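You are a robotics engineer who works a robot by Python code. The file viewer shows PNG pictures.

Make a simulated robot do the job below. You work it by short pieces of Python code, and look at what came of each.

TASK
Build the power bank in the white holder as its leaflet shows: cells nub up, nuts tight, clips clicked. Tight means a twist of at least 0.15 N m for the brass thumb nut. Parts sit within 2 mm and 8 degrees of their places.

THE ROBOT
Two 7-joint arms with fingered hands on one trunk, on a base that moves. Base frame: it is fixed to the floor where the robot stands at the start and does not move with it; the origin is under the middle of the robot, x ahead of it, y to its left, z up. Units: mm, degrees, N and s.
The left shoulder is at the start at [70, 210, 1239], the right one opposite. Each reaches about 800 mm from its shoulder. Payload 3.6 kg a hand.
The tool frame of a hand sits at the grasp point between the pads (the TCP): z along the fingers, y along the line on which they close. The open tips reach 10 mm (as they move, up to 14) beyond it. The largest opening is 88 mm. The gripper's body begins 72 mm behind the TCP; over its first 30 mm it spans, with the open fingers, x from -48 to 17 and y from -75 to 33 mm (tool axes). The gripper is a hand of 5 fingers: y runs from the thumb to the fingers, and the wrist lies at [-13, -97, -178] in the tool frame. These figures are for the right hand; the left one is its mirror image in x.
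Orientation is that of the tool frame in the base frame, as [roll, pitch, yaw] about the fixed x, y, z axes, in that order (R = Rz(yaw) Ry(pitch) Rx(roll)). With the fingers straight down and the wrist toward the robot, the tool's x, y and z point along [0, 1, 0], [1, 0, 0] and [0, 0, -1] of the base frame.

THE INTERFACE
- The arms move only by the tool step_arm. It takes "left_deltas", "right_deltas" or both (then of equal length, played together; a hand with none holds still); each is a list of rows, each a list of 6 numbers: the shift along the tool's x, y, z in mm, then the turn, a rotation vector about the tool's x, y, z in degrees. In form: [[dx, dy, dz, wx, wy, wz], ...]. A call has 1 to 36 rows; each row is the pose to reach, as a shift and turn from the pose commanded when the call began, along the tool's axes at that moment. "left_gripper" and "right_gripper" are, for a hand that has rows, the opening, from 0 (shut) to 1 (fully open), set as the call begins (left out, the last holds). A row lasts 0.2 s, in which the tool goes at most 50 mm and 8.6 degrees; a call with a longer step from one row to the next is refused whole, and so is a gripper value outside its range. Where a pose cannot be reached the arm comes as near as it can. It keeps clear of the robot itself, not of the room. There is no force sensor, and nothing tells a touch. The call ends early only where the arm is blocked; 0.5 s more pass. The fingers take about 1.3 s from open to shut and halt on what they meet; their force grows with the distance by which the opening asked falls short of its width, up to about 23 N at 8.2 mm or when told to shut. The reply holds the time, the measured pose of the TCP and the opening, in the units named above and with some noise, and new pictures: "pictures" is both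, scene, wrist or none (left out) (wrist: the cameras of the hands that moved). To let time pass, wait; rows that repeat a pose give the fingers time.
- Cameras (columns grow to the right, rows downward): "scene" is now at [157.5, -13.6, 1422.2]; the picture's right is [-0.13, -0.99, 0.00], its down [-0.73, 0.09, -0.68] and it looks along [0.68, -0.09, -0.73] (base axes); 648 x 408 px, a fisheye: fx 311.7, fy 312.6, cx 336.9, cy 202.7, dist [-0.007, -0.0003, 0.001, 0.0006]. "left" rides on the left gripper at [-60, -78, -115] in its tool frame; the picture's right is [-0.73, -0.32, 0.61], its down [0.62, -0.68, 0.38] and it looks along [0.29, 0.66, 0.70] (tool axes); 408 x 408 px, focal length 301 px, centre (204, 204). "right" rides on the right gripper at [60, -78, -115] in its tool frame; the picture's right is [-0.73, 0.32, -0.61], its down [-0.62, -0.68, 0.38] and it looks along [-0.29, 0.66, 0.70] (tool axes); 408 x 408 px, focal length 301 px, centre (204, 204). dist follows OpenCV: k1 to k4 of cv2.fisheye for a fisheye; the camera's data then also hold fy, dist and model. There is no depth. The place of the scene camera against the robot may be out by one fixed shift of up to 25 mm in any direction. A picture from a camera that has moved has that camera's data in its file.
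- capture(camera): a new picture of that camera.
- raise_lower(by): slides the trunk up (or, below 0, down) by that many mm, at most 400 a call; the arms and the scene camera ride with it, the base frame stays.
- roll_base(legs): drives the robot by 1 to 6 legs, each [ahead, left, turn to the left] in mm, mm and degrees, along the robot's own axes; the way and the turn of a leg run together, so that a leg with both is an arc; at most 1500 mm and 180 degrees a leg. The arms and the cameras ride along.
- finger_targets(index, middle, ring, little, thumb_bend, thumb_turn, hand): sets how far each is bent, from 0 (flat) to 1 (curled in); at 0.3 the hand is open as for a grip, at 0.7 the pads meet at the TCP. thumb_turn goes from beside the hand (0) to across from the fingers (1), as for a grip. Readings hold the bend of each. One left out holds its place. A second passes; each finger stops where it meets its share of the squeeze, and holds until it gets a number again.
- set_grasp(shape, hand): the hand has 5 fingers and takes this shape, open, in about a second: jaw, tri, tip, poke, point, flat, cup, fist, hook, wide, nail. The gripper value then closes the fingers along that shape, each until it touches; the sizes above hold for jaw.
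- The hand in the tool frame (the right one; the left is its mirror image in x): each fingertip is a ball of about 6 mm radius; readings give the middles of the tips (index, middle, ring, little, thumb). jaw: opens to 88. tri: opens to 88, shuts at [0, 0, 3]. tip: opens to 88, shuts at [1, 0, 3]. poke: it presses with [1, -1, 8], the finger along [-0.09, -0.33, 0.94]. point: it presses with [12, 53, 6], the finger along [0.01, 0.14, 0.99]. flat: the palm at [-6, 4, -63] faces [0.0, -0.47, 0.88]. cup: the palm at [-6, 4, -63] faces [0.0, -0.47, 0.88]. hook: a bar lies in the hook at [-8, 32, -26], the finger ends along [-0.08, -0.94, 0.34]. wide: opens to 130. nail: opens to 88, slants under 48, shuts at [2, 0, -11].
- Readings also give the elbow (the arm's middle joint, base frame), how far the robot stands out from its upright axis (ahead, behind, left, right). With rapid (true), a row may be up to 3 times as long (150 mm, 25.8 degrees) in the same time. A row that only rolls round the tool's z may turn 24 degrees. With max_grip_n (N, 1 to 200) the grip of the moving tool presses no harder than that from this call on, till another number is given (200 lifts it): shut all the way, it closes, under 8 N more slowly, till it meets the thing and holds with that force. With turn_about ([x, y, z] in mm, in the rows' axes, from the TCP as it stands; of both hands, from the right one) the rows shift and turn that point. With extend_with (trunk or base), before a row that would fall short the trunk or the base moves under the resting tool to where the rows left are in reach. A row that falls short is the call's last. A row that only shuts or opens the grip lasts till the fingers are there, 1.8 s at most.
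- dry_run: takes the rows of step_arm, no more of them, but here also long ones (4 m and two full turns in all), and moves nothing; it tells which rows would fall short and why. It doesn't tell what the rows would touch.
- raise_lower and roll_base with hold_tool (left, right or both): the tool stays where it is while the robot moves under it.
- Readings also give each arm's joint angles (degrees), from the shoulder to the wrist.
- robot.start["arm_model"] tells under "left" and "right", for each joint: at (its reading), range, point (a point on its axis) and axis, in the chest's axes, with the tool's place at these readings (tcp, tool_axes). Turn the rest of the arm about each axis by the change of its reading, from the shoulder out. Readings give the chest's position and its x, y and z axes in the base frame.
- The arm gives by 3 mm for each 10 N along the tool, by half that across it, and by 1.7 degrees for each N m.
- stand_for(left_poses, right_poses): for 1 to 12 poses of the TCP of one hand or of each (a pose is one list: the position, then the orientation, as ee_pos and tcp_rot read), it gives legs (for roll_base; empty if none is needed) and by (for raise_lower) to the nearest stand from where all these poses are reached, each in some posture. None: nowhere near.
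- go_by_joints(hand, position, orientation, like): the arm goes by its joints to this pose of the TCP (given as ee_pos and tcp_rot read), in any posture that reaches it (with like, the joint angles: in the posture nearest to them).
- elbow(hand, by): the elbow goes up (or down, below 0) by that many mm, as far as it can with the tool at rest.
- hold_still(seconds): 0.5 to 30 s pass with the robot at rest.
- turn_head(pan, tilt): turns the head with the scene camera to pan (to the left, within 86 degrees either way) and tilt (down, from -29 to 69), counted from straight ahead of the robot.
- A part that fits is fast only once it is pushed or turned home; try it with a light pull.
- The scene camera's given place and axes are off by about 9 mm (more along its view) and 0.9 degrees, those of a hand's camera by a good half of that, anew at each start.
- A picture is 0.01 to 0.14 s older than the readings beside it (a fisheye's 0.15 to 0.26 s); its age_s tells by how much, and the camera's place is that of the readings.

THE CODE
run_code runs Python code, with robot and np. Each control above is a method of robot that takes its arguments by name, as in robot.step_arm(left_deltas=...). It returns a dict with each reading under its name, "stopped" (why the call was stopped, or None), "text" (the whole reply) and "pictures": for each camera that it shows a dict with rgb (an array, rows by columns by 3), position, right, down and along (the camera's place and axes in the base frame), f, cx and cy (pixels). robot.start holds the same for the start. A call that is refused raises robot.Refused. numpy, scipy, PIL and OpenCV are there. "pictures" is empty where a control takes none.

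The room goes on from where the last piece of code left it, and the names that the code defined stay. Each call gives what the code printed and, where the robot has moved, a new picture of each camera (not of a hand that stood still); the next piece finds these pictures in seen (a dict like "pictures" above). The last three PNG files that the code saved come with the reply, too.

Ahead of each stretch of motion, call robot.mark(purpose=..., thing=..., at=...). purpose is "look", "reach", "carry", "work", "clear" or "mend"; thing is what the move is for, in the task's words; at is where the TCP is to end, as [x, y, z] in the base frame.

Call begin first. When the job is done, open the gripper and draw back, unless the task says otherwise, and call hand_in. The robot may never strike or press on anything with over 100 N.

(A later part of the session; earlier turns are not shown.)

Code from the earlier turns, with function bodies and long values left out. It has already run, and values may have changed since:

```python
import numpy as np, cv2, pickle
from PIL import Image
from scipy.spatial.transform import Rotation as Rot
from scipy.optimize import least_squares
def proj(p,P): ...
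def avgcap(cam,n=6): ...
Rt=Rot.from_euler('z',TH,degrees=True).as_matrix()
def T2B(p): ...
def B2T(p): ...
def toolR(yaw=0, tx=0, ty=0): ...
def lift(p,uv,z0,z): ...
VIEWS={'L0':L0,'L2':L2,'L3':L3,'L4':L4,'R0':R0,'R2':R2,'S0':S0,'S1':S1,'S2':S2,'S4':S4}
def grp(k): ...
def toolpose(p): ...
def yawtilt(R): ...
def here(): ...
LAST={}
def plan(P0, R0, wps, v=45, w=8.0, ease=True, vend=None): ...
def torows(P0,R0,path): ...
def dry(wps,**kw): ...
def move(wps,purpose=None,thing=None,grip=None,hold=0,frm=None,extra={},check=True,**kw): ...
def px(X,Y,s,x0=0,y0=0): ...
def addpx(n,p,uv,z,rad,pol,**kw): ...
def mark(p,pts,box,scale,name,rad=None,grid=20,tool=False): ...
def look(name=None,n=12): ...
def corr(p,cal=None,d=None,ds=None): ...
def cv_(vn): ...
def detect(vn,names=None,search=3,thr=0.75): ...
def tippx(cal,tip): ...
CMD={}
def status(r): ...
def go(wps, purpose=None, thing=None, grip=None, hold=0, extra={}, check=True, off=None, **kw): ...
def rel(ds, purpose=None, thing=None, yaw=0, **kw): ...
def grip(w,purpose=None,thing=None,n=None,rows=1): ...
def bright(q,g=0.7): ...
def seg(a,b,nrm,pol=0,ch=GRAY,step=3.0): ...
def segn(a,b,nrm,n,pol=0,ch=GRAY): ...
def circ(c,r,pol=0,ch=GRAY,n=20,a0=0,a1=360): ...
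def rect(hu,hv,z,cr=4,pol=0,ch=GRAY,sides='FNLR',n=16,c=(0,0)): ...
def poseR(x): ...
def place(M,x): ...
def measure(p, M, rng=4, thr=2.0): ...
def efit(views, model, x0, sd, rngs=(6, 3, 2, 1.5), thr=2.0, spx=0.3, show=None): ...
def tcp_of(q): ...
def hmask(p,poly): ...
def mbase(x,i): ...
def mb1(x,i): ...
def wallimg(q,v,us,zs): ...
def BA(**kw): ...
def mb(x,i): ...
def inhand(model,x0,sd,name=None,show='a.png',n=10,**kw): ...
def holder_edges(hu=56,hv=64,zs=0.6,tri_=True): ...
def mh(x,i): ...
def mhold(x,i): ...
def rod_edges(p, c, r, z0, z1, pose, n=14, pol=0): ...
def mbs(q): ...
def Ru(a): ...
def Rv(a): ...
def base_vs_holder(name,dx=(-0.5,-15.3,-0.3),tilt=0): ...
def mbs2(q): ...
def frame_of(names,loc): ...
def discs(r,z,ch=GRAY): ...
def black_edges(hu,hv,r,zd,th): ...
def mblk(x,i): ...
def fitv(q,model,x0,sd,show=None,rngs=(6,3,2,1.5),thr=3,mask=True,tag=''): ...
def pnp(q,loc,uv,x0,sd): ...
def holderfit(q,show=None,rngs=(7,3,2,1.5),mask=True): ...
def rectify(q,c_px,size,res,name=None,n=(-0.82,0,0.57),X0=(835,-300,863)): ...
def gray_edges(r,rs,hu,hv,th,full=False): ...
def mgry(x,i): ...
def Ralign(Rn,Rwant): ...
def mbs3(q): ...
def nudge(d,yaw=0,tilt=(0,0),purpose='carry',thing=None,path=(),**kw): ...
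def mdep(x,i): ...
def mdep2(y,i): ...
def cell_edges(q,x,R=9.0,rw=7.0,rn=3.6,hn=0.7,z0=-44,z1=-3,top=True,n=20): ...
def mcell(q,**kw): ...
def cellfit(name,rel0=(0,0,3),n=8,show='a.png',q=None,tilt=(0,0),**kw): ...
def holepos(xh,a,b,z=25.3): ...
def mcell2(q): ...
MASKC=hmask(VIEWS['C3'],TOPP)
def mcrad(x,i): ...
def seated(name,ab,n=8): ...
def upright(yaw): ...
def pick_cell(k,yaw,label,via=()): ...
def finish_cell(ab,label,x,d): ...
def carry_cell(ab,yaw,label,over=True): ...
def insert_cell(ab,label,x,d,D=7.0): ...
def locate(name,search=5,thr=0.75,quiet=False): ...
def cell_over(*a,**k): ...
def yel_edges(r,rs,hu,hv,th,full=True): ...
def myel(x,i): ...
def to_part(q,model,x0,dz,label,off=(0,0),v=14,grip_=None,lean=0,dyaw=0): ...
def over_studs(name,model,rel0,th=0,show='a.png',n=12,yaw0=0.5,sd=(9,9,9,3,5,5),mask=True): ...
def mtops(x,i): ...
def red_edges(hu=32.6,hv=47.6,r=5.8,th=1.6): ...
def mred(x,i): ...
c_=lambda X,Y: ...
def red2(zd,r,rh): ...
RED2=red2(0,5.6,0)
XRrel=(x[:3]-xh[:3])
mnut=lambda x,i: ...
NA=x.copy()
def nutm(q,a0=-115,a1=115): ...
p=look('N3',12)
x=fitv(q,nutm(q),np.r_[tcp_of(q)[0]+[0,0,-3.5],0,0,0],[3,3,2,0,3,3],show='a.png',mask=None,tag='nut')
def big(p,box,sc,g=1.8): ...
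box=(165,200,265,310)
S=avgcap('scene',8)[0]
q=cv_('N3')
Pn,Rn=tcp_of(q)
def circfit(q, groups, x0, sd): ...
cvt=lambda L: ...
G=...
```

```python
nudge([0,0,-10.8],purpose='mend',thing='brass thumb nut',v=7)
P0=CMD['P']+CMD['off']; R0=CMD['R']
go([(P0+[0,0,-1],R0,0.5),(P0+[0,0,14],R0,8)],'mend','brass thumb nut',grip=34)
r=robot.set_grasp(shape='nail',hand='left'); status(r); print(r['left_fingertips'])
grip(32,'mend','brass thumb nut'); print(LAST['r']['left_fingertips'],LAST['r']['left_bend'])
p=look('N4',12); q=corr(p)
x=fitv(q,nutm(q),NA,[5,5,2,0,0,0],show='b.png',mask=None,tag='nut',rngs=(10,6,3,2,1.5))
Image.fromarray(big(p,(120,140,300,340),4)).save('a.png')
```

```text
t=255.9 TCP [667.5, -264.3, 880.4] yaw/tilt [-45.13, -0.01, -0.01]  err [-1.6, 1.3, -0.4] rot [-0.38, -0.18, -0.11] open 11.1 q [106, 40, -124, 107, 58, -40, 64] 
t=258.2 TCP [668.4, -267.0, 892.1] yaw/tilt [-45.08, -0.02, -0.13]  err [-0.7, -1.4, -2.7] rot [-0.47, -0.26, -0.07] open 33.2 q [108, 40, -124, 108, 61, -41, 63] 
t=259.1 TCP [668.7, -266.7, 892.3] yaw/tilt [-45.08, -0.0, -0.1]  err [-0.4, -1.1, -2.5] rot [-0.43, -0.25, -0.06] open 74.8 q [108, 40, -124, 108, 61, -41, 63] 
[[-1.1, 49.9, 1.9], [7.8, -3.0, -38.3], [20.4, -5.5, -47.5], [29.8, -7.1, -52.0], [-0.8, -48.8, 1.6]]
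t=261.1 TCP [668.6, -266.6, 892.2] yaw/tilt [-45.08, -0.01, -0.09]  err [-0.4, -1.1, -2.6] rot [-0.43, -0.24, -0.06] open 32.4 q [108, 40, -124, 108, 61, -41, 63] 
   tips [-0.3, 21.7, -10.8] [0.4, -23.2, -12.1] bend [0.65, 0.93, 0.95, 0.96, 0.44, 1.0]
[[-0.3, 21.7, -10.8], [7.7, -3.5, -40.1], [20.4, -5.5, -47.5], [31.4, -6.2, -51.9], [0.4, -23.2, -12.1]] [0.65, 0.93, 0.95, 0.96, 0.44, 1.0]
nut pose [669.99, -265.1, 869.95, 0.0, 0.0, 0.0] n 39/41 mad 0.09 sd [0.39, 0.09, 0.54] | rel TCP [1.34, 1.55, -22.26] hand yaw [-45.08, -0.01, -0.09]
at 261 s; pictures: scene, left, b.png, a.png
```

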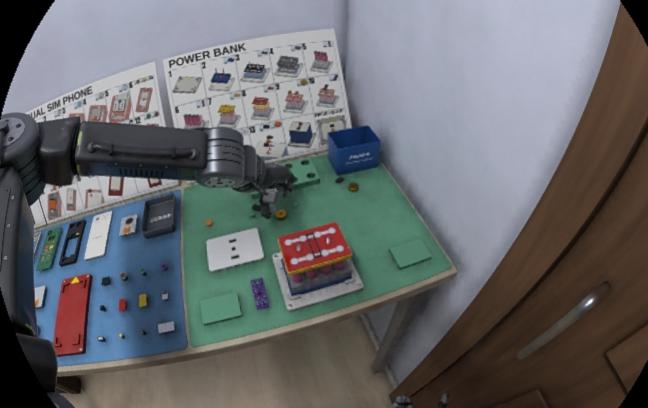

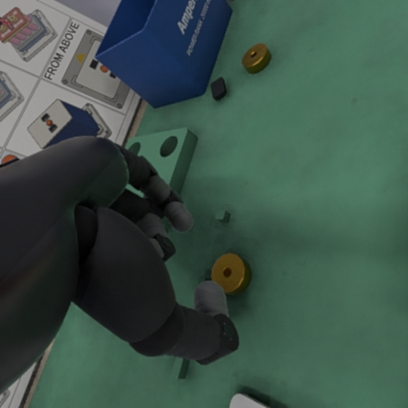

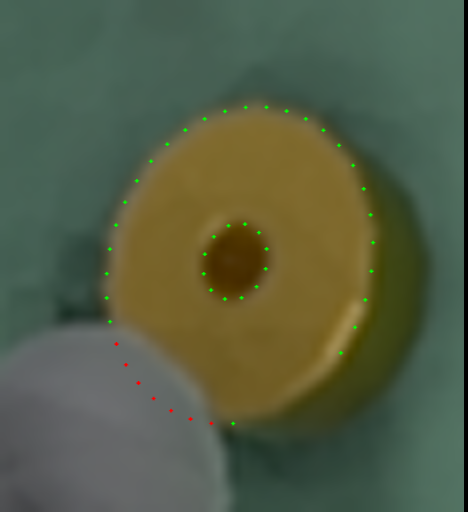

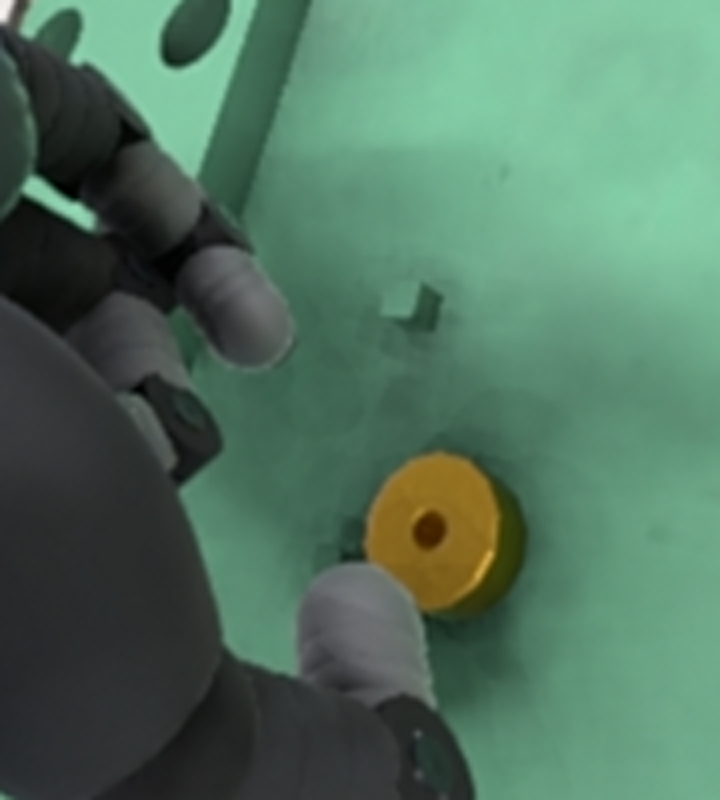

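```python
NA=x.copy(); Pn,Rn=tcp_of(q); ox=-B2T(Rn@np.array([0,-0.7,0])); d=np.r_[x[:2]+ox[:2],x[2]-7+6.6-11.3]-Pn; print(d)
P0=CMD['P']+CMD['off']; R0=CMD['R']
go([(P0+d*[1,1,0.5],R0),(P0+d+[0,0,4],R0,10),(P0+d,R0,3)],'reach','brass thumb nut',v=10,hold=1)
p=look('N5',12); q=corr(p); print(p['tips'][[0,4]].tolist())
x=fitv(q,nutm(q),NA,[5,5,2,0,0,0],show='b.png',mask=None,tag='nut',rngs=(10,6,3,2,1.5)); Pn,Rn=tcp_of(q); print(Rn.T@T2B(x[:3]-Pn))
Image.fromarray(big(p,(120,140,300,340),4)).save('a.png')
```

```text
[  1.83871847   1.05748174 -33.96476968]
t=262.8 TCP [669.9, -264.2, 857.8] yaw/tilt [-45.16, -0.03, 0.01]  err [-1.0, 0.3, -3.1] rot [-0.38, -0.15, -0.15] open 32.2 q [103, 40, -124, 106, 55, -39, 65] 
[[-0.6, 22.2, -8.9], [0.4, -23.2, -12.1]]
nut pose [669.12, -264.23, 868.94, 0.0, 0.0, 0.0] n 44/45 mad 0.11 sd [0.3, 0.06, 0.32] | rel TCP [-0.76, -0.02, 11.19] hand yaw [-45.16, -0.03, 0.01]
[ -0.55955548  -0.52871463 -11.18648711]
at 263 s; pictures: scene, left, b.png, a.png
```

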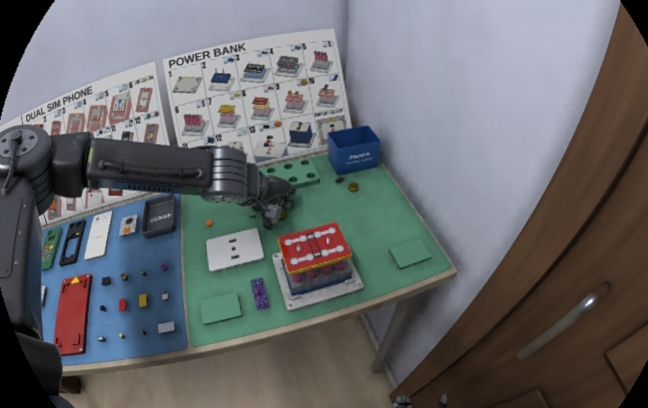

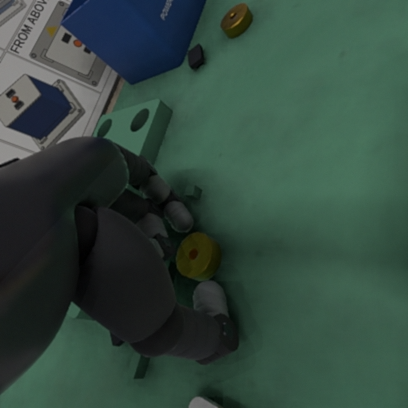

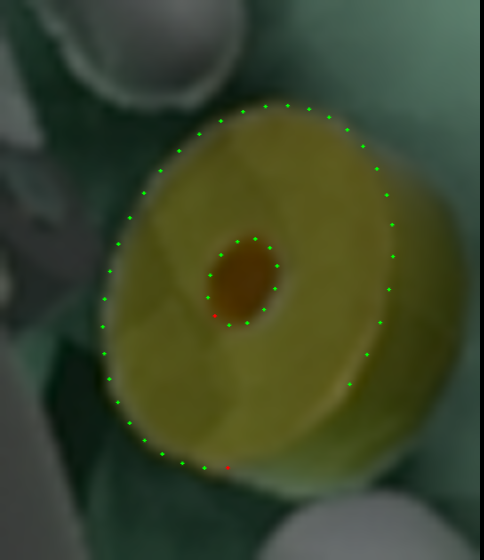

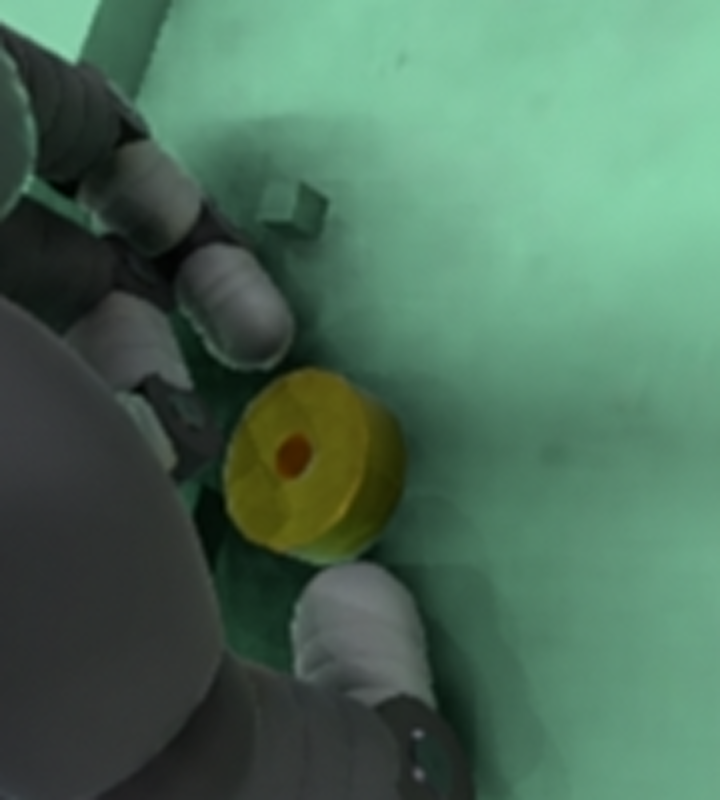

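```python
nudge([-0.3,-0.2,-1.5],purpose='reach',thing='brass thumb nut',v=3)
print(LAST['r']['left_fingertips'][0],LAST['r']['left_fingertips'][4])
grip(0,'reach','brass thumb nut',5)
p=look('N6',12); q=corr(p)
x=fitv(q,nutm(q),np.r_[tcp_of(q)[0]+[0,0,12],0,0,0],[3,3,2,0,5,5],show='b.png',mask=None,tag='nut'); Pn,Rn=tcp_of(q); print(Rn.T@T2B(x[:3]-Pn))
Image.fromarray(big(p,(120,140,300,340),4)).save('a.png')
```

```text
t=263.3 TCP [670.2, -263.9, 857.1] yaw/tilt [-45.01, 0.05, -0.08]  err [-0.4, 0.8, -2.3] rot [-0.38, -0.27, 0.0] open 32.2 q [103, 40, -124, 106, 55, -39, 65] 
[-0.9, 22.5, -11.1] [0.4, -23.2, -12.1]
t=264.9 TCP [669.9, -263.9, 856.8] yaw/tilt [-45.03, 0.06, -0.04]  err [-0.7, 0.8, -2.5] rot [-0.35, -0.25, -0.01] open 17.6 q [103, 40, -124, 106, 55, -39, 66] 
   tips [-0.8, 14.3, -10.9] [-1.3, -16.6, -12.5] bend [0.72, 0.97, 0.98, 0.99, 0.5, 1.0]
nut pose [669.97, -263.02, 868.95, 0.0, 0.02, 0.08] n 40/43 mad 0.11 sd [0.45, 0.08, 0.48] | rel TCP [0.07, 0.92, 12.13] hand yaw [-45.03, 0.06, -0.04]
[  0.71496898  -0.59777916 -12.13048815]
at 265 s; pictures: scene, left, b.png, a.png
```

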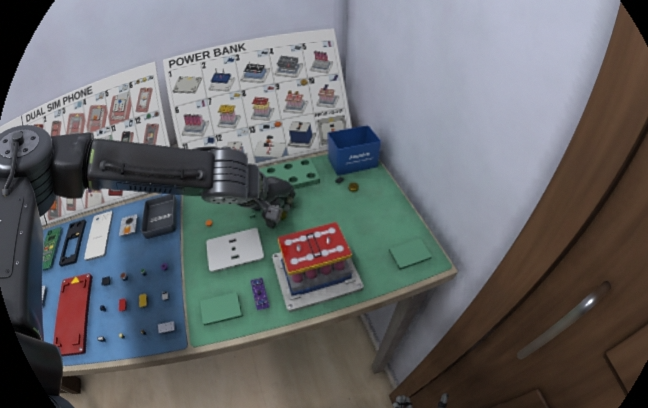

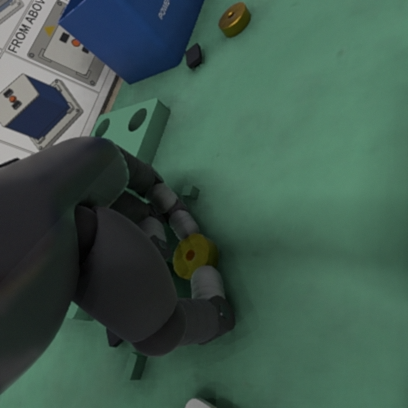

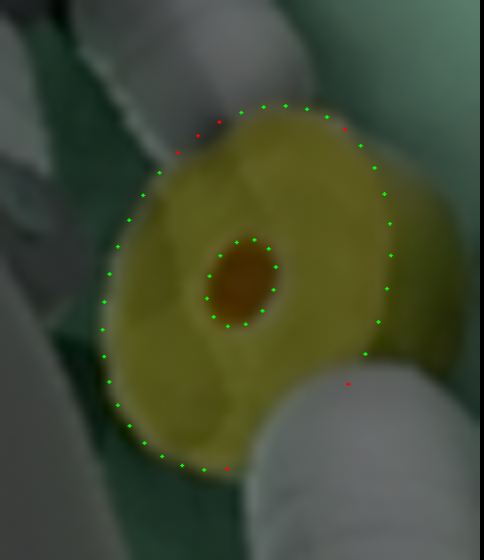

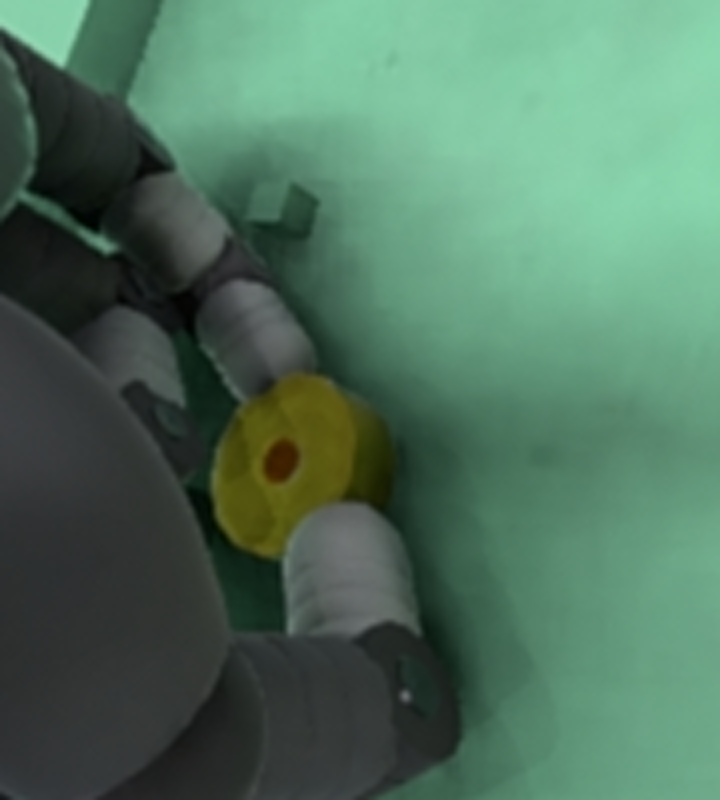

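```python
nudge([0,0,24],purpose='carry',thing='brass thumb nut',v=8)
p=look('N7',12); q=corr(p); print(p['tips'][[0,4]].tolist())
x=fitv(q,nutm(q),np.r_[tcp_of(q)[0]+[0,0.9,12],0,0,0],[3,3,2,0,8,8],show='b.png',mask=None,tag='nut'); Pn,Rn=tcp_of(q); print(Rn.T@T2B(x[:3]-Pn))
Image.fromarray(big(p,(120,140,300,340),4)).save('a.png')
```

```text
t=266.2 TCP [668.3, -265.0, 880.0] yaw/tilt [-45.07, 0.04, -0.03]  err [-2.3, -0.3, -3.4] rot [-0.36, -0.23, -0.05] open 17.1 q [106, 40, -125, 107, 59, -40, 64] 
[[-0.8, 14.3, -10.9], [-2.1, -16.7, -11.2]]
nut pose [666.72, -263.51, 893.53, 0.0, -0.67, 1.26] n 27/34 mad 0.20 sd [0.68, 0.09, 0.73] | rel TCP [-1.55, 1.5, 13.54] hand yaw [-45.07, 0.04, -0.03]
[ -0.03124103  -2.14738774 -13.54375671]
at 266 s; pictures: scene, left, b.png, a.png
```

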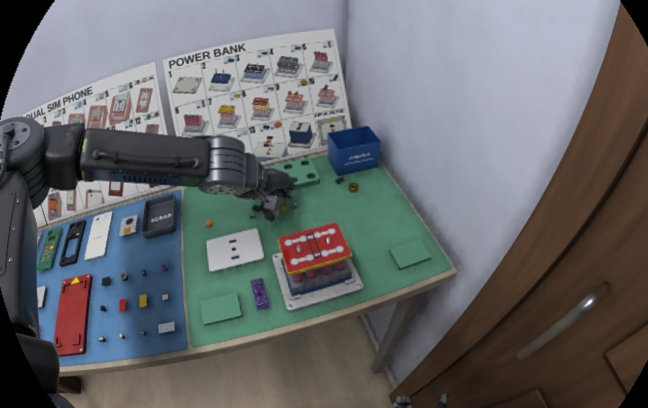

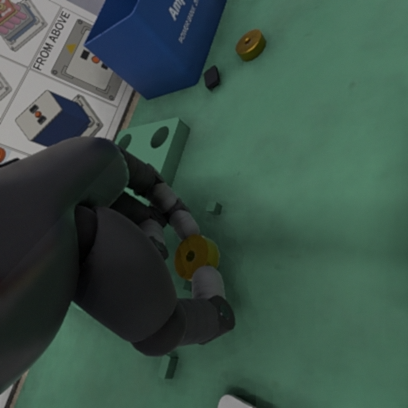

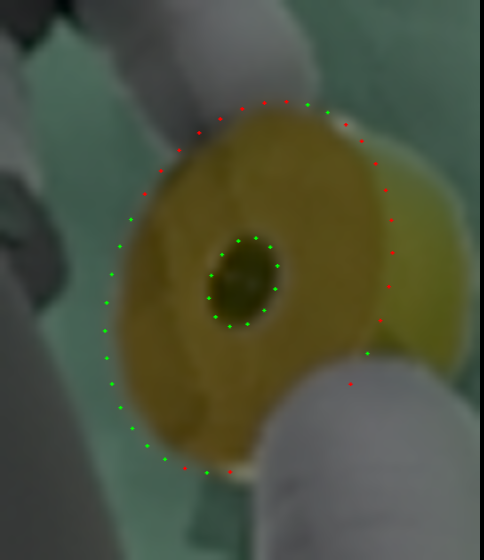

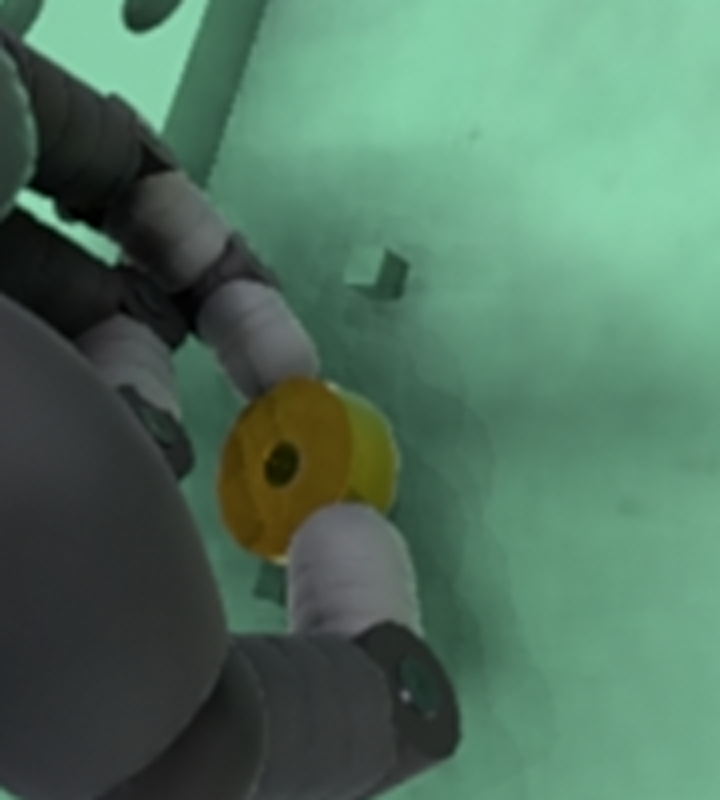

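```python
def nutm2(q,H=7.0):
    def m(x,i):
        dd=np.array(x[:2])-B2T(q['position'])[:2]; a=np.degrees(np.arctan2(dd[1],dd[0]))-x[3]
        return place(np.vstack([circ((0,0,0),11.0,-1,(.7,0,-.7),24,a-95,a+95),circ((0,0,0),2.65,1,(1,0,0),12,0,330),circ((0,0,0),11.0,0,(1,-1,0),10,a+110,a+190),circ((0,0,-H),11.0,-1,(.7,0,-.7),10,a+115,a+185)]),x)
    return m
for nm,z in (('N5',11.2),('N6',12.1),('N7',12.1)):
    q=cv_(nm); Pn,Rn=tcp_of(q)
    x=fitv(q,nutm2(q),np.r_[Pn+[0,0.9,z],-45,0,0],[3,3,2,0,15,15],show='b.png' if nm=='N7' else ('a.png' if nm=='N6' else None),mask=None,tag=nm,thr=2)
    print('  tool',(Rn.T@T2B(x[:3]-Pn)).round(2),'axis in tool',(Rn.T@Rt@poseR(x)@[0,0,1]*57.3).round(1))
```

```text
N5 pose [669.45, -264.3, 868.21, -45.0, -0.31, 0.13] n 51/55 mad 0.19 sd [0.37, 0.06, 0.4] | rel TCP [-0.43, -0.09, 10.46] hand yaw [-45.16, -0.03, 0.01]
  tool [ -0.38  -0.24 -10.46] axis in tool [  0.3   0.1 -57.3]
N6 pose [670.07, -263.04, 868.67, -45.0, -0.35, 2.37] n 35/40 mad 0.15 sd [0.47, 0.08, 0.49] | rel TCP [0.17, 0.91, 11.85] hand yaw [-45.03, 0.06, -0.04]
  tool [  0.78  -0.52 -11.85] axis in tool [  0.4   2.4 -57.2]
N7 pose [670.04, -264.01, 889.76, -45.0, -3.02, 0.26] n 37/43 mad 0.14 sd [0.51, 0.09, 0.54] | rel TCP [1.77, 1.0, 9.77] hand yaw [-45.07, 0.04, -0.03]
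  tool [ 1.97  0.55 -9.77] axis in tool [  3.1   0.3 -57.2]
at 266 s; pictures: a.png, b.png
```

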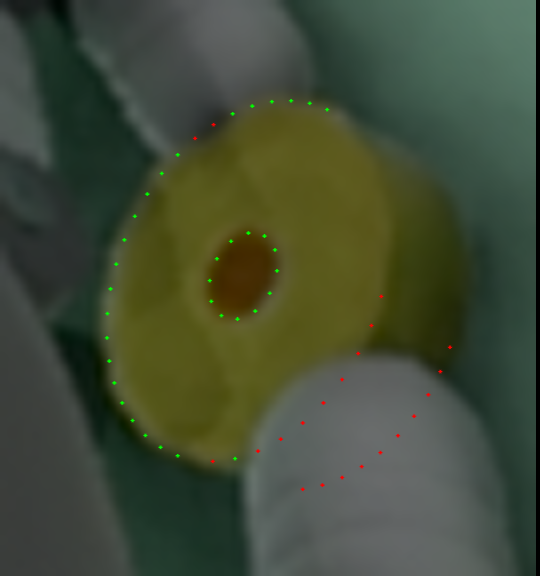

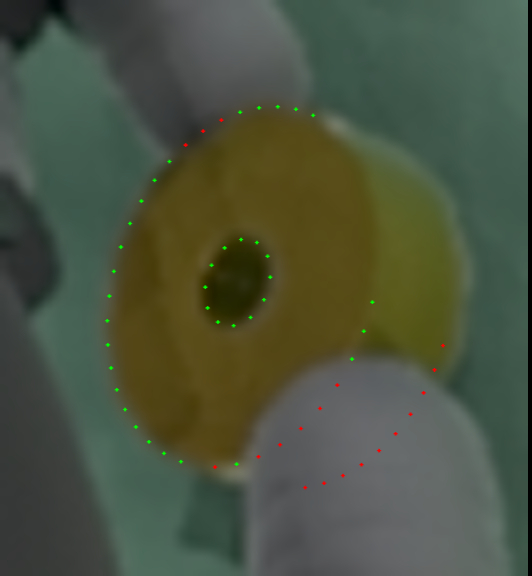

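```python
def nutm2(q,H=7.0):
    def m(x,i):
        dd=np.array(x[:2])-B2T(q['position'])[:2]; a=np.degrees(np.arctan2(dd[1],dd[0]))-x[3]
        return place(np.vstack([circ((0,0,0),11.0,-1,(.7,0,-.7),20,a-35,a+95),circ((0,0,0),11.0,-1,(.7,0,-.7),4,a-100,a-78),circ((0,0,0),2.65,1,(1,0,0),12,0,330),circ((0,0,0),11.0,0,(1,-1,0) if q.get('hue',1) else (1,0,0),10,a+180,a+245),circ((0,0,-H),11.0,-1,(.7,0,-.7),10,a+190,a+255)]),x)
    return m
for nm,z in (('N5',11.2),('N6',12.1),('N7',12.1)):
    q=cv_(nm); Pn,Rn=tcp_of(q); q['hue']=nm=='N7'
    x=fitv(q,nutm2(q),np.r_[Pn+[0,0.9,z],-45,0,0],[3,3,.5,0,15,15],show='b.png' if nm=='N7' else ('a.png' if nm=='N6' else None),mask=None,tag=nm,thr=2)
    print('  tool',(Rn.T@T2B(x[:3]-Pn)).round(2),'axis in tool',(Rn.T@Rt@poseR(x)@[0,0,1]*57.3).round(1))
```

```text
N5 pose [669.41, -264.23, 868.42, -45.0, -0.98, 1.28] n 50/56 mad 0.17 sd [0.29, 0.07, 0.32] | rel TCP [-0.48, -0.02, 10.66] hand yaw [-45.16, -0.03, 0.01]
  tool [ -0.36  -0.32 -10.66] axis in tool [  1.    1.3 -57.3]
N6 pose [669.93, -263.0, 868.81, -45.0, -0.42, 2.36] n 51/56 mad 0.17 sd [0.29, 0.07, 0.31] | rel TCP [0.03, 0.95, 11.99] hand yaw [-45.03, 0.06, -0.04]
  tool [  0.71  -0.64 -11.98] axis in tool [  0.5   2.4 -57.2]
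N7 pose [668.54, -263.78, 891.44, -45.0, -4.63, 0.21] n 49/56 mad 0.17 sd [0.35, 0.08, 0.38] | rel TCP [0.27, 1.23, 11.45] hand yaw [-45.07, 0.04, -0.03]
  tool [  1.07  -0.68 -11.45] axis in tool [  4.7   0.2 -57.1]
at 266 s; pictures: a.png, b.png
```

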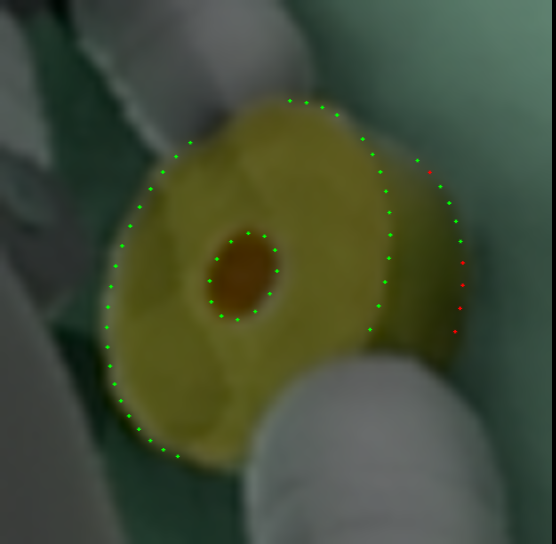

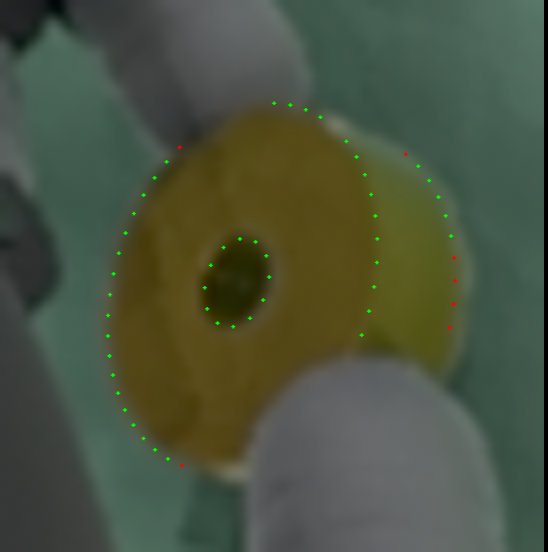

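```python
P0=CMD['P']+CMD['off']; R0=CMD['R']; ST={'L':np.array([522.0,-267.9,951.5]),'R':np.array([522.3,-313.9,951.5])}
T=ST['L']+[0,0,20-4.0]
go([(P0+[-5,0,40],R0,25),(np.array([630,-266,975.]),toolR(-15),35),(np.array([560,-268,988.]),toolR(20),30),(T+[2,0,8],toolR(30),15),(T,toolR(30),6)],'carry','brass thumb nut',hold=1,v=35,w=6)
p=look('N8',12); q=corr(p); Pn,Rn=tcp_of(q); print(p['tips'][[0,4]].tolist())
Image.fromarray(big(p,(0,0,408,408),2,1.3)).save('a.png')
x=fitv(q,nutm2(q,8),np.r_[Pn+B2T(Rn@[1.07,-0.68,-11.45]),30,-4,0],[3,3,.5,0,15,15],show='b.png',mask=None,tag='nut',thr=2)
print('  tool',(Rn.T@T2B(x[:3]-Pn)).round(2),'axis in tool',(Rn.T@Rt@poseR(x)@[0,0,1]*57.3).round(1))
```

```text
t=270.8 TCP [521.6, -267.8, 965.9] yaw/tilt [30.02, -0.03, -0.01]  err [-0.9, 0.9, -3.6] rot [-0.02, -0.02, 0.02] open 17.3 q [136, 4, -129, 120, 101, -75, 150] 
[[-0.8, 14.3, -10.9], [-1.3, -15.7, -11.7]]
nut pose [520.82, -265.28, 975.84, 30.0, -7.76, 1.2] n 41/54 mad 0.25 sd [0.16, 0.33, 0.39] | rel TCP [-0.77, 2.51, 9.96] hand yaw [30.02, -0.03, -0.01]
  tool [ 2.55  0.59 -9.96] axis in tool [  7.7   1.2 -56.8]
at 271 s; pictures: scene, left, a.png, b.png
```

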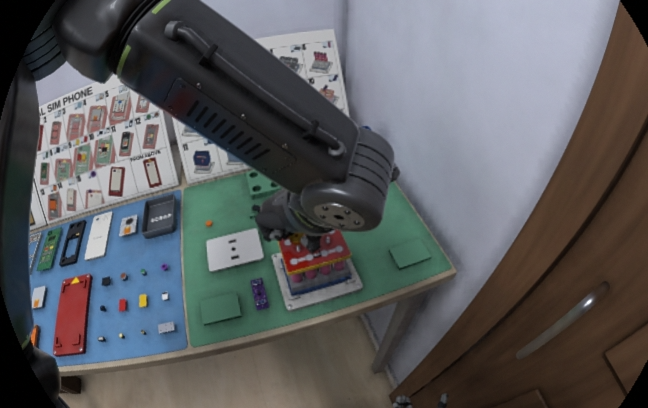

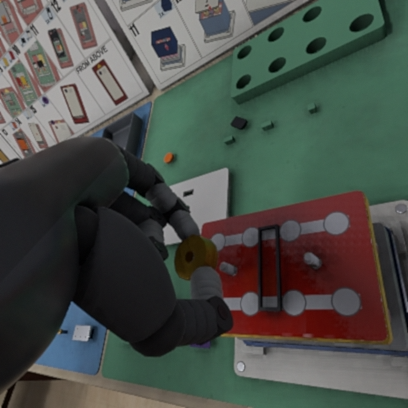

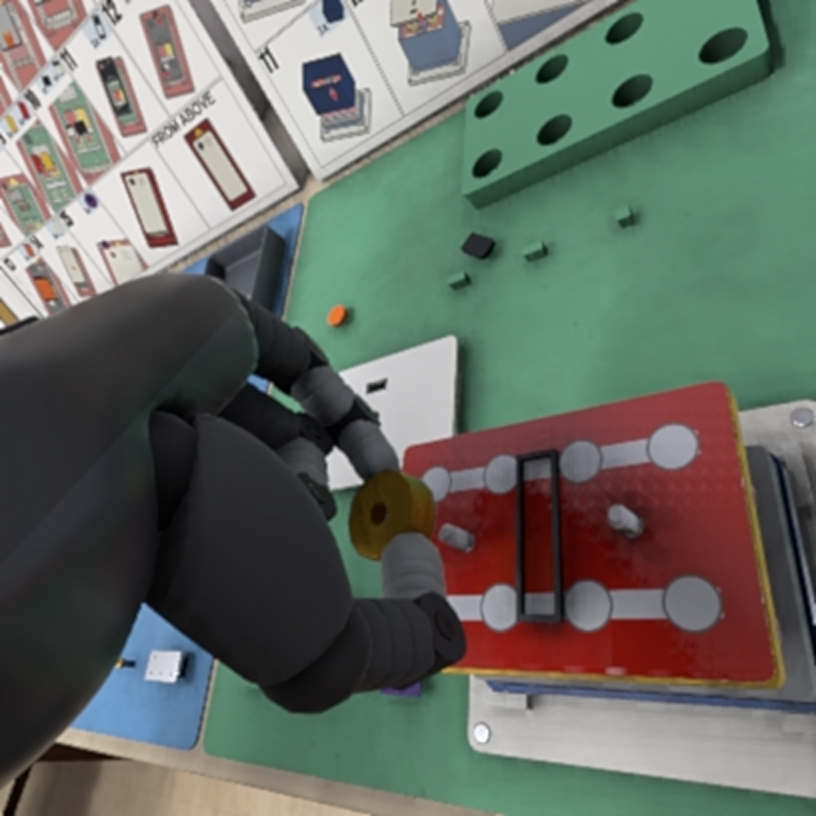

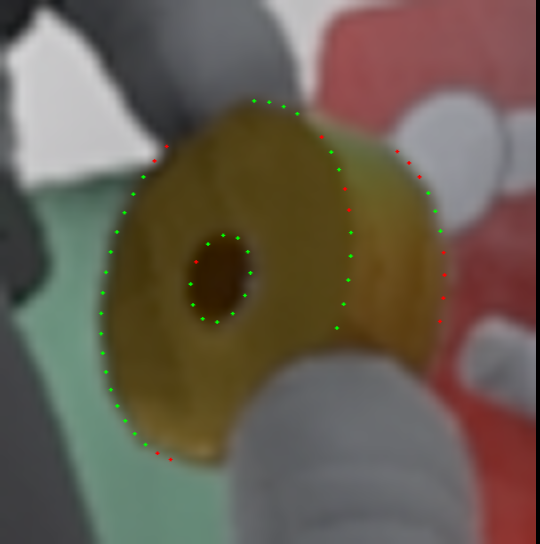

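```python
def nutm3(q,H=8.0):
    def m(x,i):
        dd=np.array(x[:2])-B2T(q['position'])[:2]; a=np.degrees(np.arctan2(dd[1],dd[0]))-x[3]
        return place(np.vstack([circ((0,0,0),11.0,1,(0,0,1),20,a-30,a+95),circ((0,0,0),11.0,1,(0,0,1),4,a-100,a-78),circ((0,0,0),2.65,1,(1,0,0),12,0,330),circ((0,0,0),11.0,0,(.5,.5,0),10,a+180,a+245),circ((0,0,-H),11.0,-1,(0,1,-1),10,a+190,a+255)]),x)
    return m
for sz in (0.05,3):
    x=fitv(q,nutm3(q,8),np.r_[Pn+B2T(Rn@[1.07,-0.68,-11.7]),30,-7,0],[3,3,sz,0,15,15],show='b.png' if sz<1 else None,mask=None,tag='nut',thr=2)
    print('  tool',(Rn.T@T2B(x[:3]-Pn)).round(2),'axis in tool',(Rn.T@Rt@poseR(x)@[0,0,1]*57.3).round(1))
    if sz<1: xn=x.copy()
xh=holderfit(q,mask=MASKC)
xr=fitv(q,lambda x,i:place(RED2,x),np.r_[xh[:3]+XRrel,xh[3],0,0],[3,3,3,2,1,1],mask=MASKC,tag='red'); print(xr[:3]-xh[:3])
def studm(q,h=10.0):
    def m(x,i):
        dd=np.array(x[:2])-B2T(q['position'])[:2]; a=np.degrees(np.arctan2(dd[1],dd[0]))-x[3]
        return place(np.vstack([rod_edges(q,(0,0),2.5,-h+1.5,-1,x,n=8,pol=-1),circ((0,0,0),2.4,-1,(0,.5,.5),7,a-65,a+65)]),x)
    return m
M=studm(q)(np.r_[ST['L'],0,0,0],0); print(M[0])
def studm(q,h=10.0):
    def m(x,i):
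        dd=np.array(x[:2])-B2T(q['position'])[:2]; a=np.degrees(np.arctan2(dd[1],dd[0]))-x[3]
        E=rod_edges(q,(0,0),2.5,-h+1.5,-1,x,n=8,pol=-1); E[:,-3:]=(0,.5,.5)
        return place(np.vstack([E,circ((0,0,0),2.4,-1,(0,.5,.5),7,a-65,a+65),circ((0,0,-h),2.5,-1,(0,.5,.5),5,a+140,a+220)]),x)
    return m
for s_,nm in ((23,'a.png'),(-23,'c.png')):
    xs=fitv(q,studm(q),np.r_[xr[:3]+poseR(xr)@[0,s_,10],0,0,0],[1,1,1,0,0,0],mask=None,show=nm,tag='stud',rngs=(3,2,1.5)); print('   rel red',(xs[:3]-xr[:3]-poseR(xr)@[0,s_,0]).round(2))
```

```text
nut pose [520.28, -266.69, 977.57, 30.0, -7.78, 1.09] n 46/56 mad 0.19 sd [0.06, 0.06, 0.05] | rel TCP [-1.31, 1.1, 11.69] hand yaw [30.02, -0.03, -0.01]
  tool [  1.61  -0.58 -11.69] axis in tool [  7.7   1.1 -56.8]
nut pose [521.03, -264.89, 975.45, 30.0, -6.29, 0.91] n 54/56 mad 0.17 sd [0.16, 0.34, 0.4] | rel TCP [-0.56, 2.9, 9.57] hand yaw [30.02, -0.03, -0.01]
  tool [ 2.79  0.97 -9.57] axis in tool [  6.2   0.9 -57. ]
holder pose [522.13, -290.82, 869.6, 0.5] n 58/72 mad 0.17 sd [0.03, 0.1, 0.16] | rel TCP [0.54, -23.03, -96.28] hand yaw [30.02, -0.03, -0.01]
red pose [522.35, -290.76, 941.0, 0.42, -0.09, -0.29] n 76/76 mad 0.08 sd [0.05, 0.06, 0.17] | rel TCP [0.75, -22.96, -24.88] hand yaw [30.02, -0.03, -0.01]
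[ 0.21595226  0.06562641 71.40172109]
[ 524.26620252 -268.95561647  943.            0.            0.            1.            0.90648101   -0.42224659    0.           -1.            0.33333333
    0.33333333    0.33333333]
stud pose [521.56, -268.91, 952.0, 0.0, 0.0, 0.0] n 26/28 mad 0.25 sd [0.23, 0.51, 0.73] | rel TCP [-0.04, -1.11, -13.89] hand yaw [30.02, -0.03, -0.01]
   rel red [-0.62 -1.15 11.03]
stud pose [522.15, -314.36, 950.88, 0.0, 0.0, 0.0] n 23/27 mad 0.19 sd [0.24, 0.25, 0.8] | rel TCP [0.56, -46.56, -15.01] hand yaw [30.02, -0.03, -0.01]
   rel red [-0.36 -0.6   9.83]
at 271 s; pictures: b.png, a.png, c.png
```

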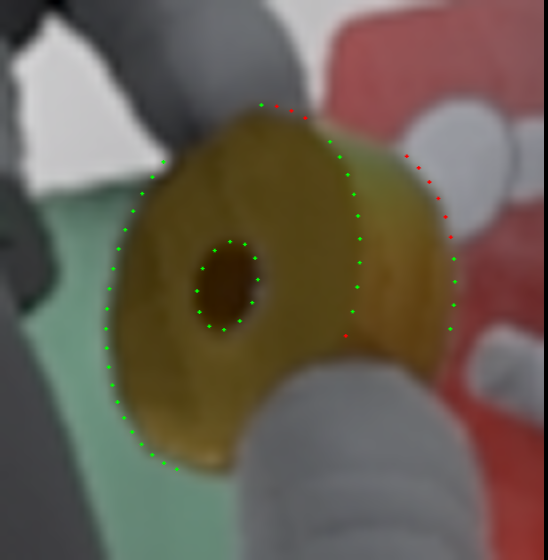

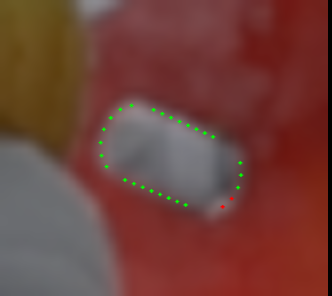

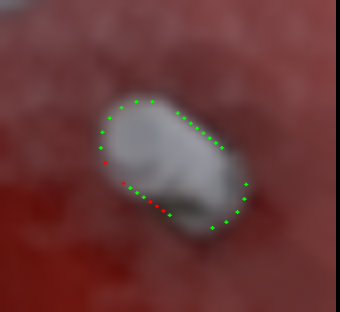

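```python
SREL={'L':np.array([-0.2,22.7,10.0]),'R':np.array([-0.2,-23.3,10.0])}
def level_R(axis_tool,Rn,frac=1.0):
    a=Rn@(np.array(axis_tool,float)/np.linalg.norm(axis_tool)); w=np.cross(a,[0,0,1.]); ang=np.arcsin(np.linalg.norm(w))
    return Rot.from_rotvec(w/np.linalg.norm(w)*ang*frac).as_matrix()
dR=level_R([7.4,0.6,-56.8],Rn,0.92); NB=np.array([0.5,-0.75,-3.8])
S=xr[:3]+poseR(xr)@SREL['L']; Rn2=dR@Rn; d=S+[0,0,3.5]-B2T(Rn2@NB)-Pn; print(S,d,yawtilt(Rn2))
P0=CMD['P']+CMD['off']; Rg=dR@CMD['R']
go([(P0+d*[1,1,0.5],Rg),(P0+d,Rg,4)],'carry','brass thumb nut',v=8,w=3,hold=1)
def nut_over(nm,side,top0,tilt0,show='b.png',n=12,zs=0.05):
    p=look(nm,n) if n else VIEWS[nm]; q=corr(p); Pn,Rn=tcp_of(q); yw=yawtilt(Rn)[0]
    xh=holderfit(q,mask=MASKC); xr=fitv(q,lambda x,i:place(RED2,x),np.r_[xh[:3]+XRrel,xh[3],0,0],[3,3,3,2,.5,.5],mask=MASKC,tag='red')
    x=fitv(q,nutm3(q,8),np.r_[Pn+B2T(Rn@np.array(top0)),yw,tilt0[0],tilt0[1]],[3,3,zs,0,15,15],show=show,mask=None,tag='nut',thr=2)
    S=xr[:3]+poseR(xr)@SREL[side]; B=x[:3]+poseR(x)@[0,0,-8]
    print('  tool',(Rn.T@T2B(x[:3]-Pn)).round(2),'axis in tool',(Rn.T@Rt@poseR(x)@[0,0,1]*57.3).round(1),'| nut bottom - stud tip',(B-S).round(2),'top-stud',(x[:3]-S).round(2),'tips',p['tips'][[0,4]].tolist())
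    return x,S,B,q
x,S,B,q=nut_over('N9','L',[1.6,-0.58,-11.7],(-1,0))
Image.fromarray(big(q,(120,160,380,360),3,1.4)).save('a.png')
```

```text
[ 521.92800433 -268.04241058  950.9659195 ] [  1.04026004   0.10601556 -15.24334998] [29.98944392  6.82677692 -0.55309361]
t=272.3 TCP [522.5, -268.2, 951.2] yaw/tilt [29.99, 6.48, -0.76]  err [-1.0, 0.4, -3.0] rot [-0.22, -0.37, 0.02] open 17.3 q [135, -2, -132, 115, 106, -75, 143] 
holder pose [522.3, -291.85, 870.48, 0.58] n 50/71 mad 0.19 sd [0.03, 0.09, 0.12] | rel TCP [-0.21, -23.64, -80.75] hand yaw [29.99, 6.48, -0.76]
red pose [522.51, -291.47, 941.63, 0.45, -0.08, -0.26] n 67/69 mad 0.08 sd [0.05, 0.08, 0.15] | rel TCP [0.0, -23.26, -9.6] hand yaw [29.99, 6.48, -0.76]
nut pose [521.69, -268.31, 963.02, 29.99, -0.7, 0.95] n 47/52 mad 0.21 sd [0.06, 0.07, 0.05] | rel TCP [-0.81, -0.11, 11.78] hand yaw [29.99, 6.48, -0.76]
  tool [  1.64  -0.6  -11.68] axis in tool [  7.2   1.7 -56.8] | nut bottom - stud tip [-0.45  0.3   3.42] top-stud [-0.39  0.45 11.41] tips [[-0.8, 14.3, -10.9], [-1.3, -15.7, -11.7]]
at 272 s; pictures: scene, left, b.png, a.png
```

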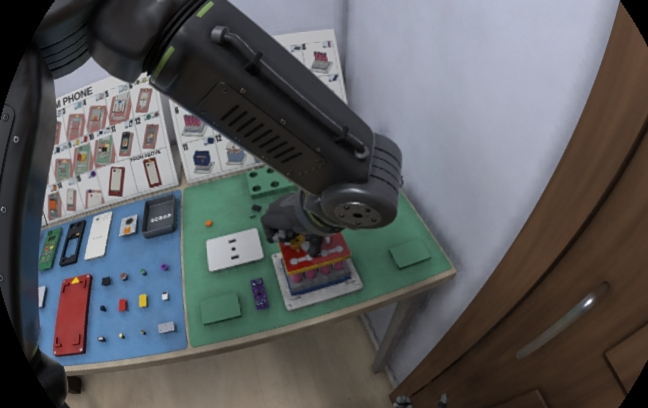

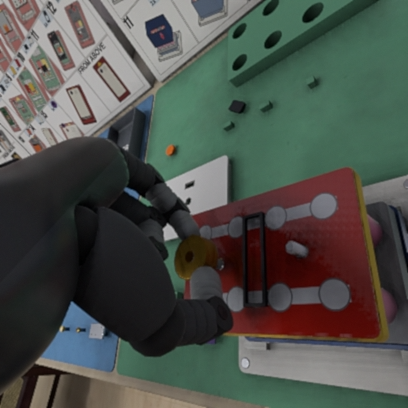

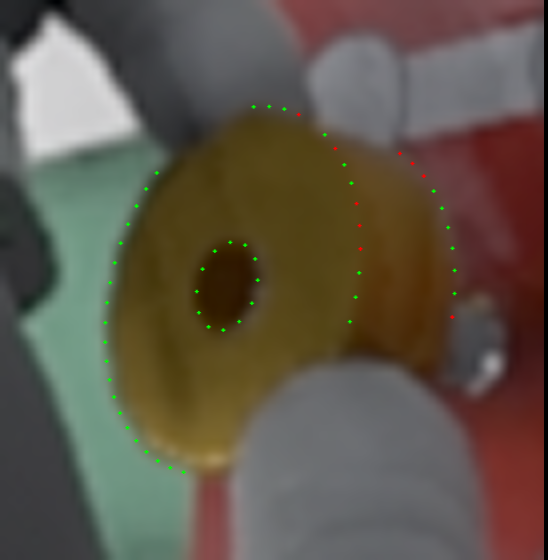

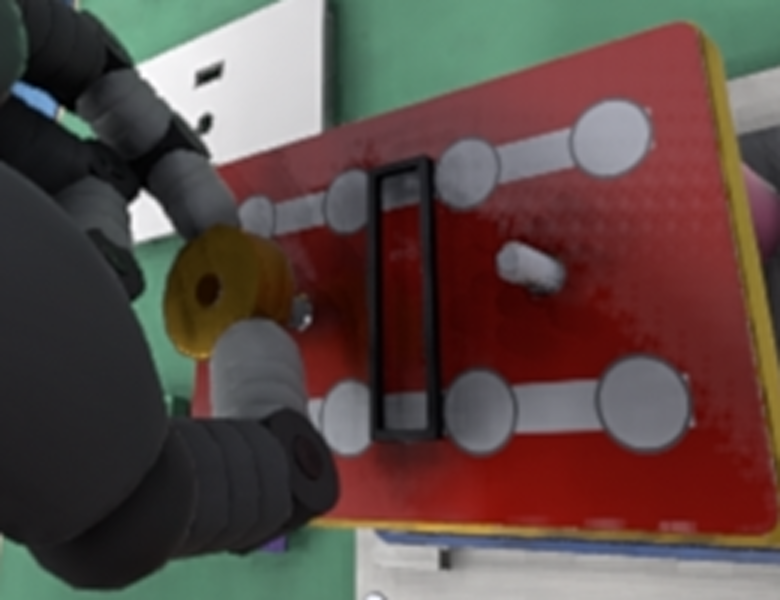

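```python
nudge([0.45,-0.3,-5.0],purpose='carry',thing='brass thumb nut',path=[(0.45,-0.3,-2)],v=3,hold=1)
x,S,B,q=nut_over('N10','L',[1.6,-0.58,-11.7],(-1,0))
Image.fromarray(big(q,(120,160,380,360),3,1.4)).save('a.png')
```

```text
t=273.2 TCP [522.9, -268.1, 946.9] yaw/tilt [29.97, 6.61, -0.8]  err [-1.1, 0.8, -2.4] rot [-0.08, -0.34, -0.0] open 17.3 q [134, -2, -133, 115, 106, -74, 144] 
holder pose [522.18, -291.55, 870.5, 0.55] n 58/72 mad 0.17 sd [0.03, 0.11, 0.11] | rel TCP [-0.68, -23.47, -76.38] hand yaw [29.97, 6.61, -0.8]
red pose [522.42, -291.55, 941.77, 0.38, 0.02, -0.33] n 59/62 mad 0.14 sd [0.06, 0.08, 0.18] | rel TCP [-0.44, -23.47, -5.1] hand yaw [29.97, 6.61, -0.8]
nut pose [521.96, -268.24, 958.66, 29.97, -0.31, 0.84] n 49/54 mad 0.24 sd [0.06, 0.07, 0.05] | rel TCP [-0.9, -0.17, 11.79] hand yaw [29.97, 6.61, -0.8]
  tool [  1.66  -0.7  -11.68] axis in tool [  6.9   1.6 -56.9] | nut bottom - stud tip [-0.14  0.52 -1.12] top-stud [-0.06  0.61  6.88] tips [[-0.8, 14.3, -10.9], [-1.3, -15.7, -11.7]]
at 273 s; pictures: scene, left, b.png, a.png
```

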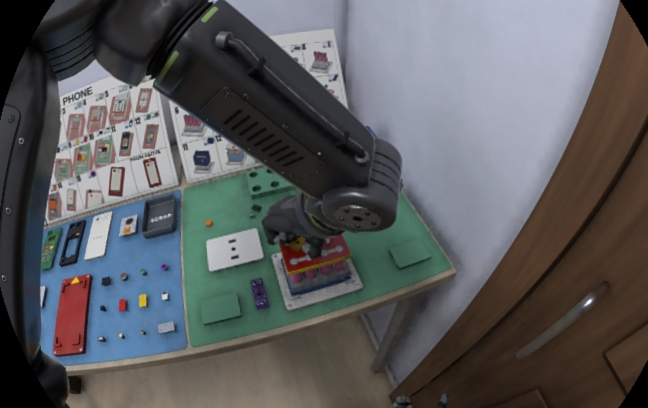

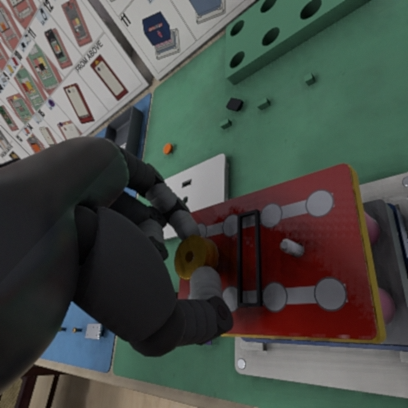

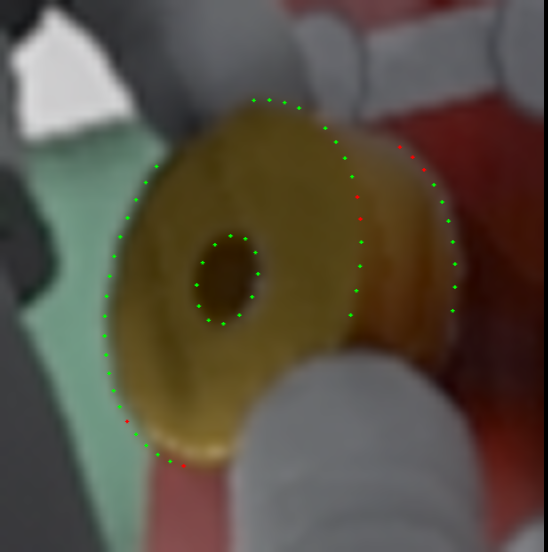

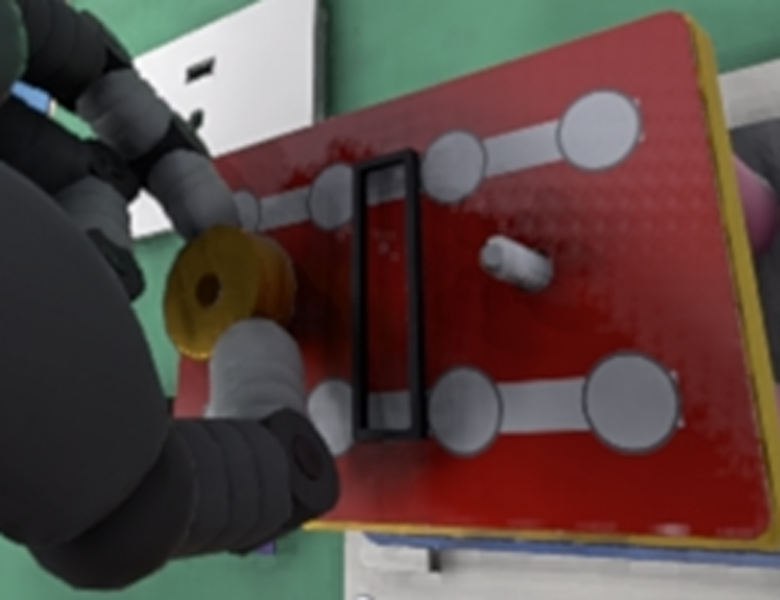

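```python
nudge([0.1,-0.35,-2.5],purpose='carry',thing='brass thumb nut',v=2,hold=1)
x,S,B,q=nut_over('N11','L',[1.6,-0.58,-11.7],(-1,0))
Image.fromarray(np.hstack([big(VIEWS[n],(165,215,325,300),5,1.6) for n in ('N10','N11')])).save('a.png')
```

```text
t=274.0 TCP [523.0, -267.9, 943.5] yaw/tilt [29.92, 6.45, -0.83]  err [-1.1, 1.4, -3.2] rot [-0.21, -0.46, -0.05] open 17.3 q [134, -2, -133, 115, 106, -74, 144] 
holder pose [522.82, -291.47, 870.4, 0.45] n 54/72 mad 0.13 sd [0.03, 0.09, 0.11] | rel TCP [-0.18, -23.61, -73.11] hand yaw [29.92, 6.45, -0.83]
red pose [522.89, -291.17, 941.3, 0.33, -0.1, -0.33] n 54/56 mad 0.09 sd [0.07, 0.08, 0.2] | rel TCP [-0.1, -23.31, -2.21] hand yaw [29.92, 6.45, -0.83]
nut pose [522.01, -267.93, 955.3, 29.92, 0.55, 1.78] n 46/56 mad 0.31 sd [0.06, 0.07, 0.05] | rel TCP [-0.98, -0.06, 11.79] hand yaw [29.92, 6.45, -0.83]
  tool [  1.76  -0.71 -11.68] axis in tool [  5.9   2.6 -56.9] | nut bottom - stud tip [-0.74  0.47 -3.96] top-stud [-0.49  0.53  4.04] tips [[-0.8, 14.3, -10.9], [-1.3, -15.7, -11.7]]
at 274 s; pictures: scene, b.png, a.png
```

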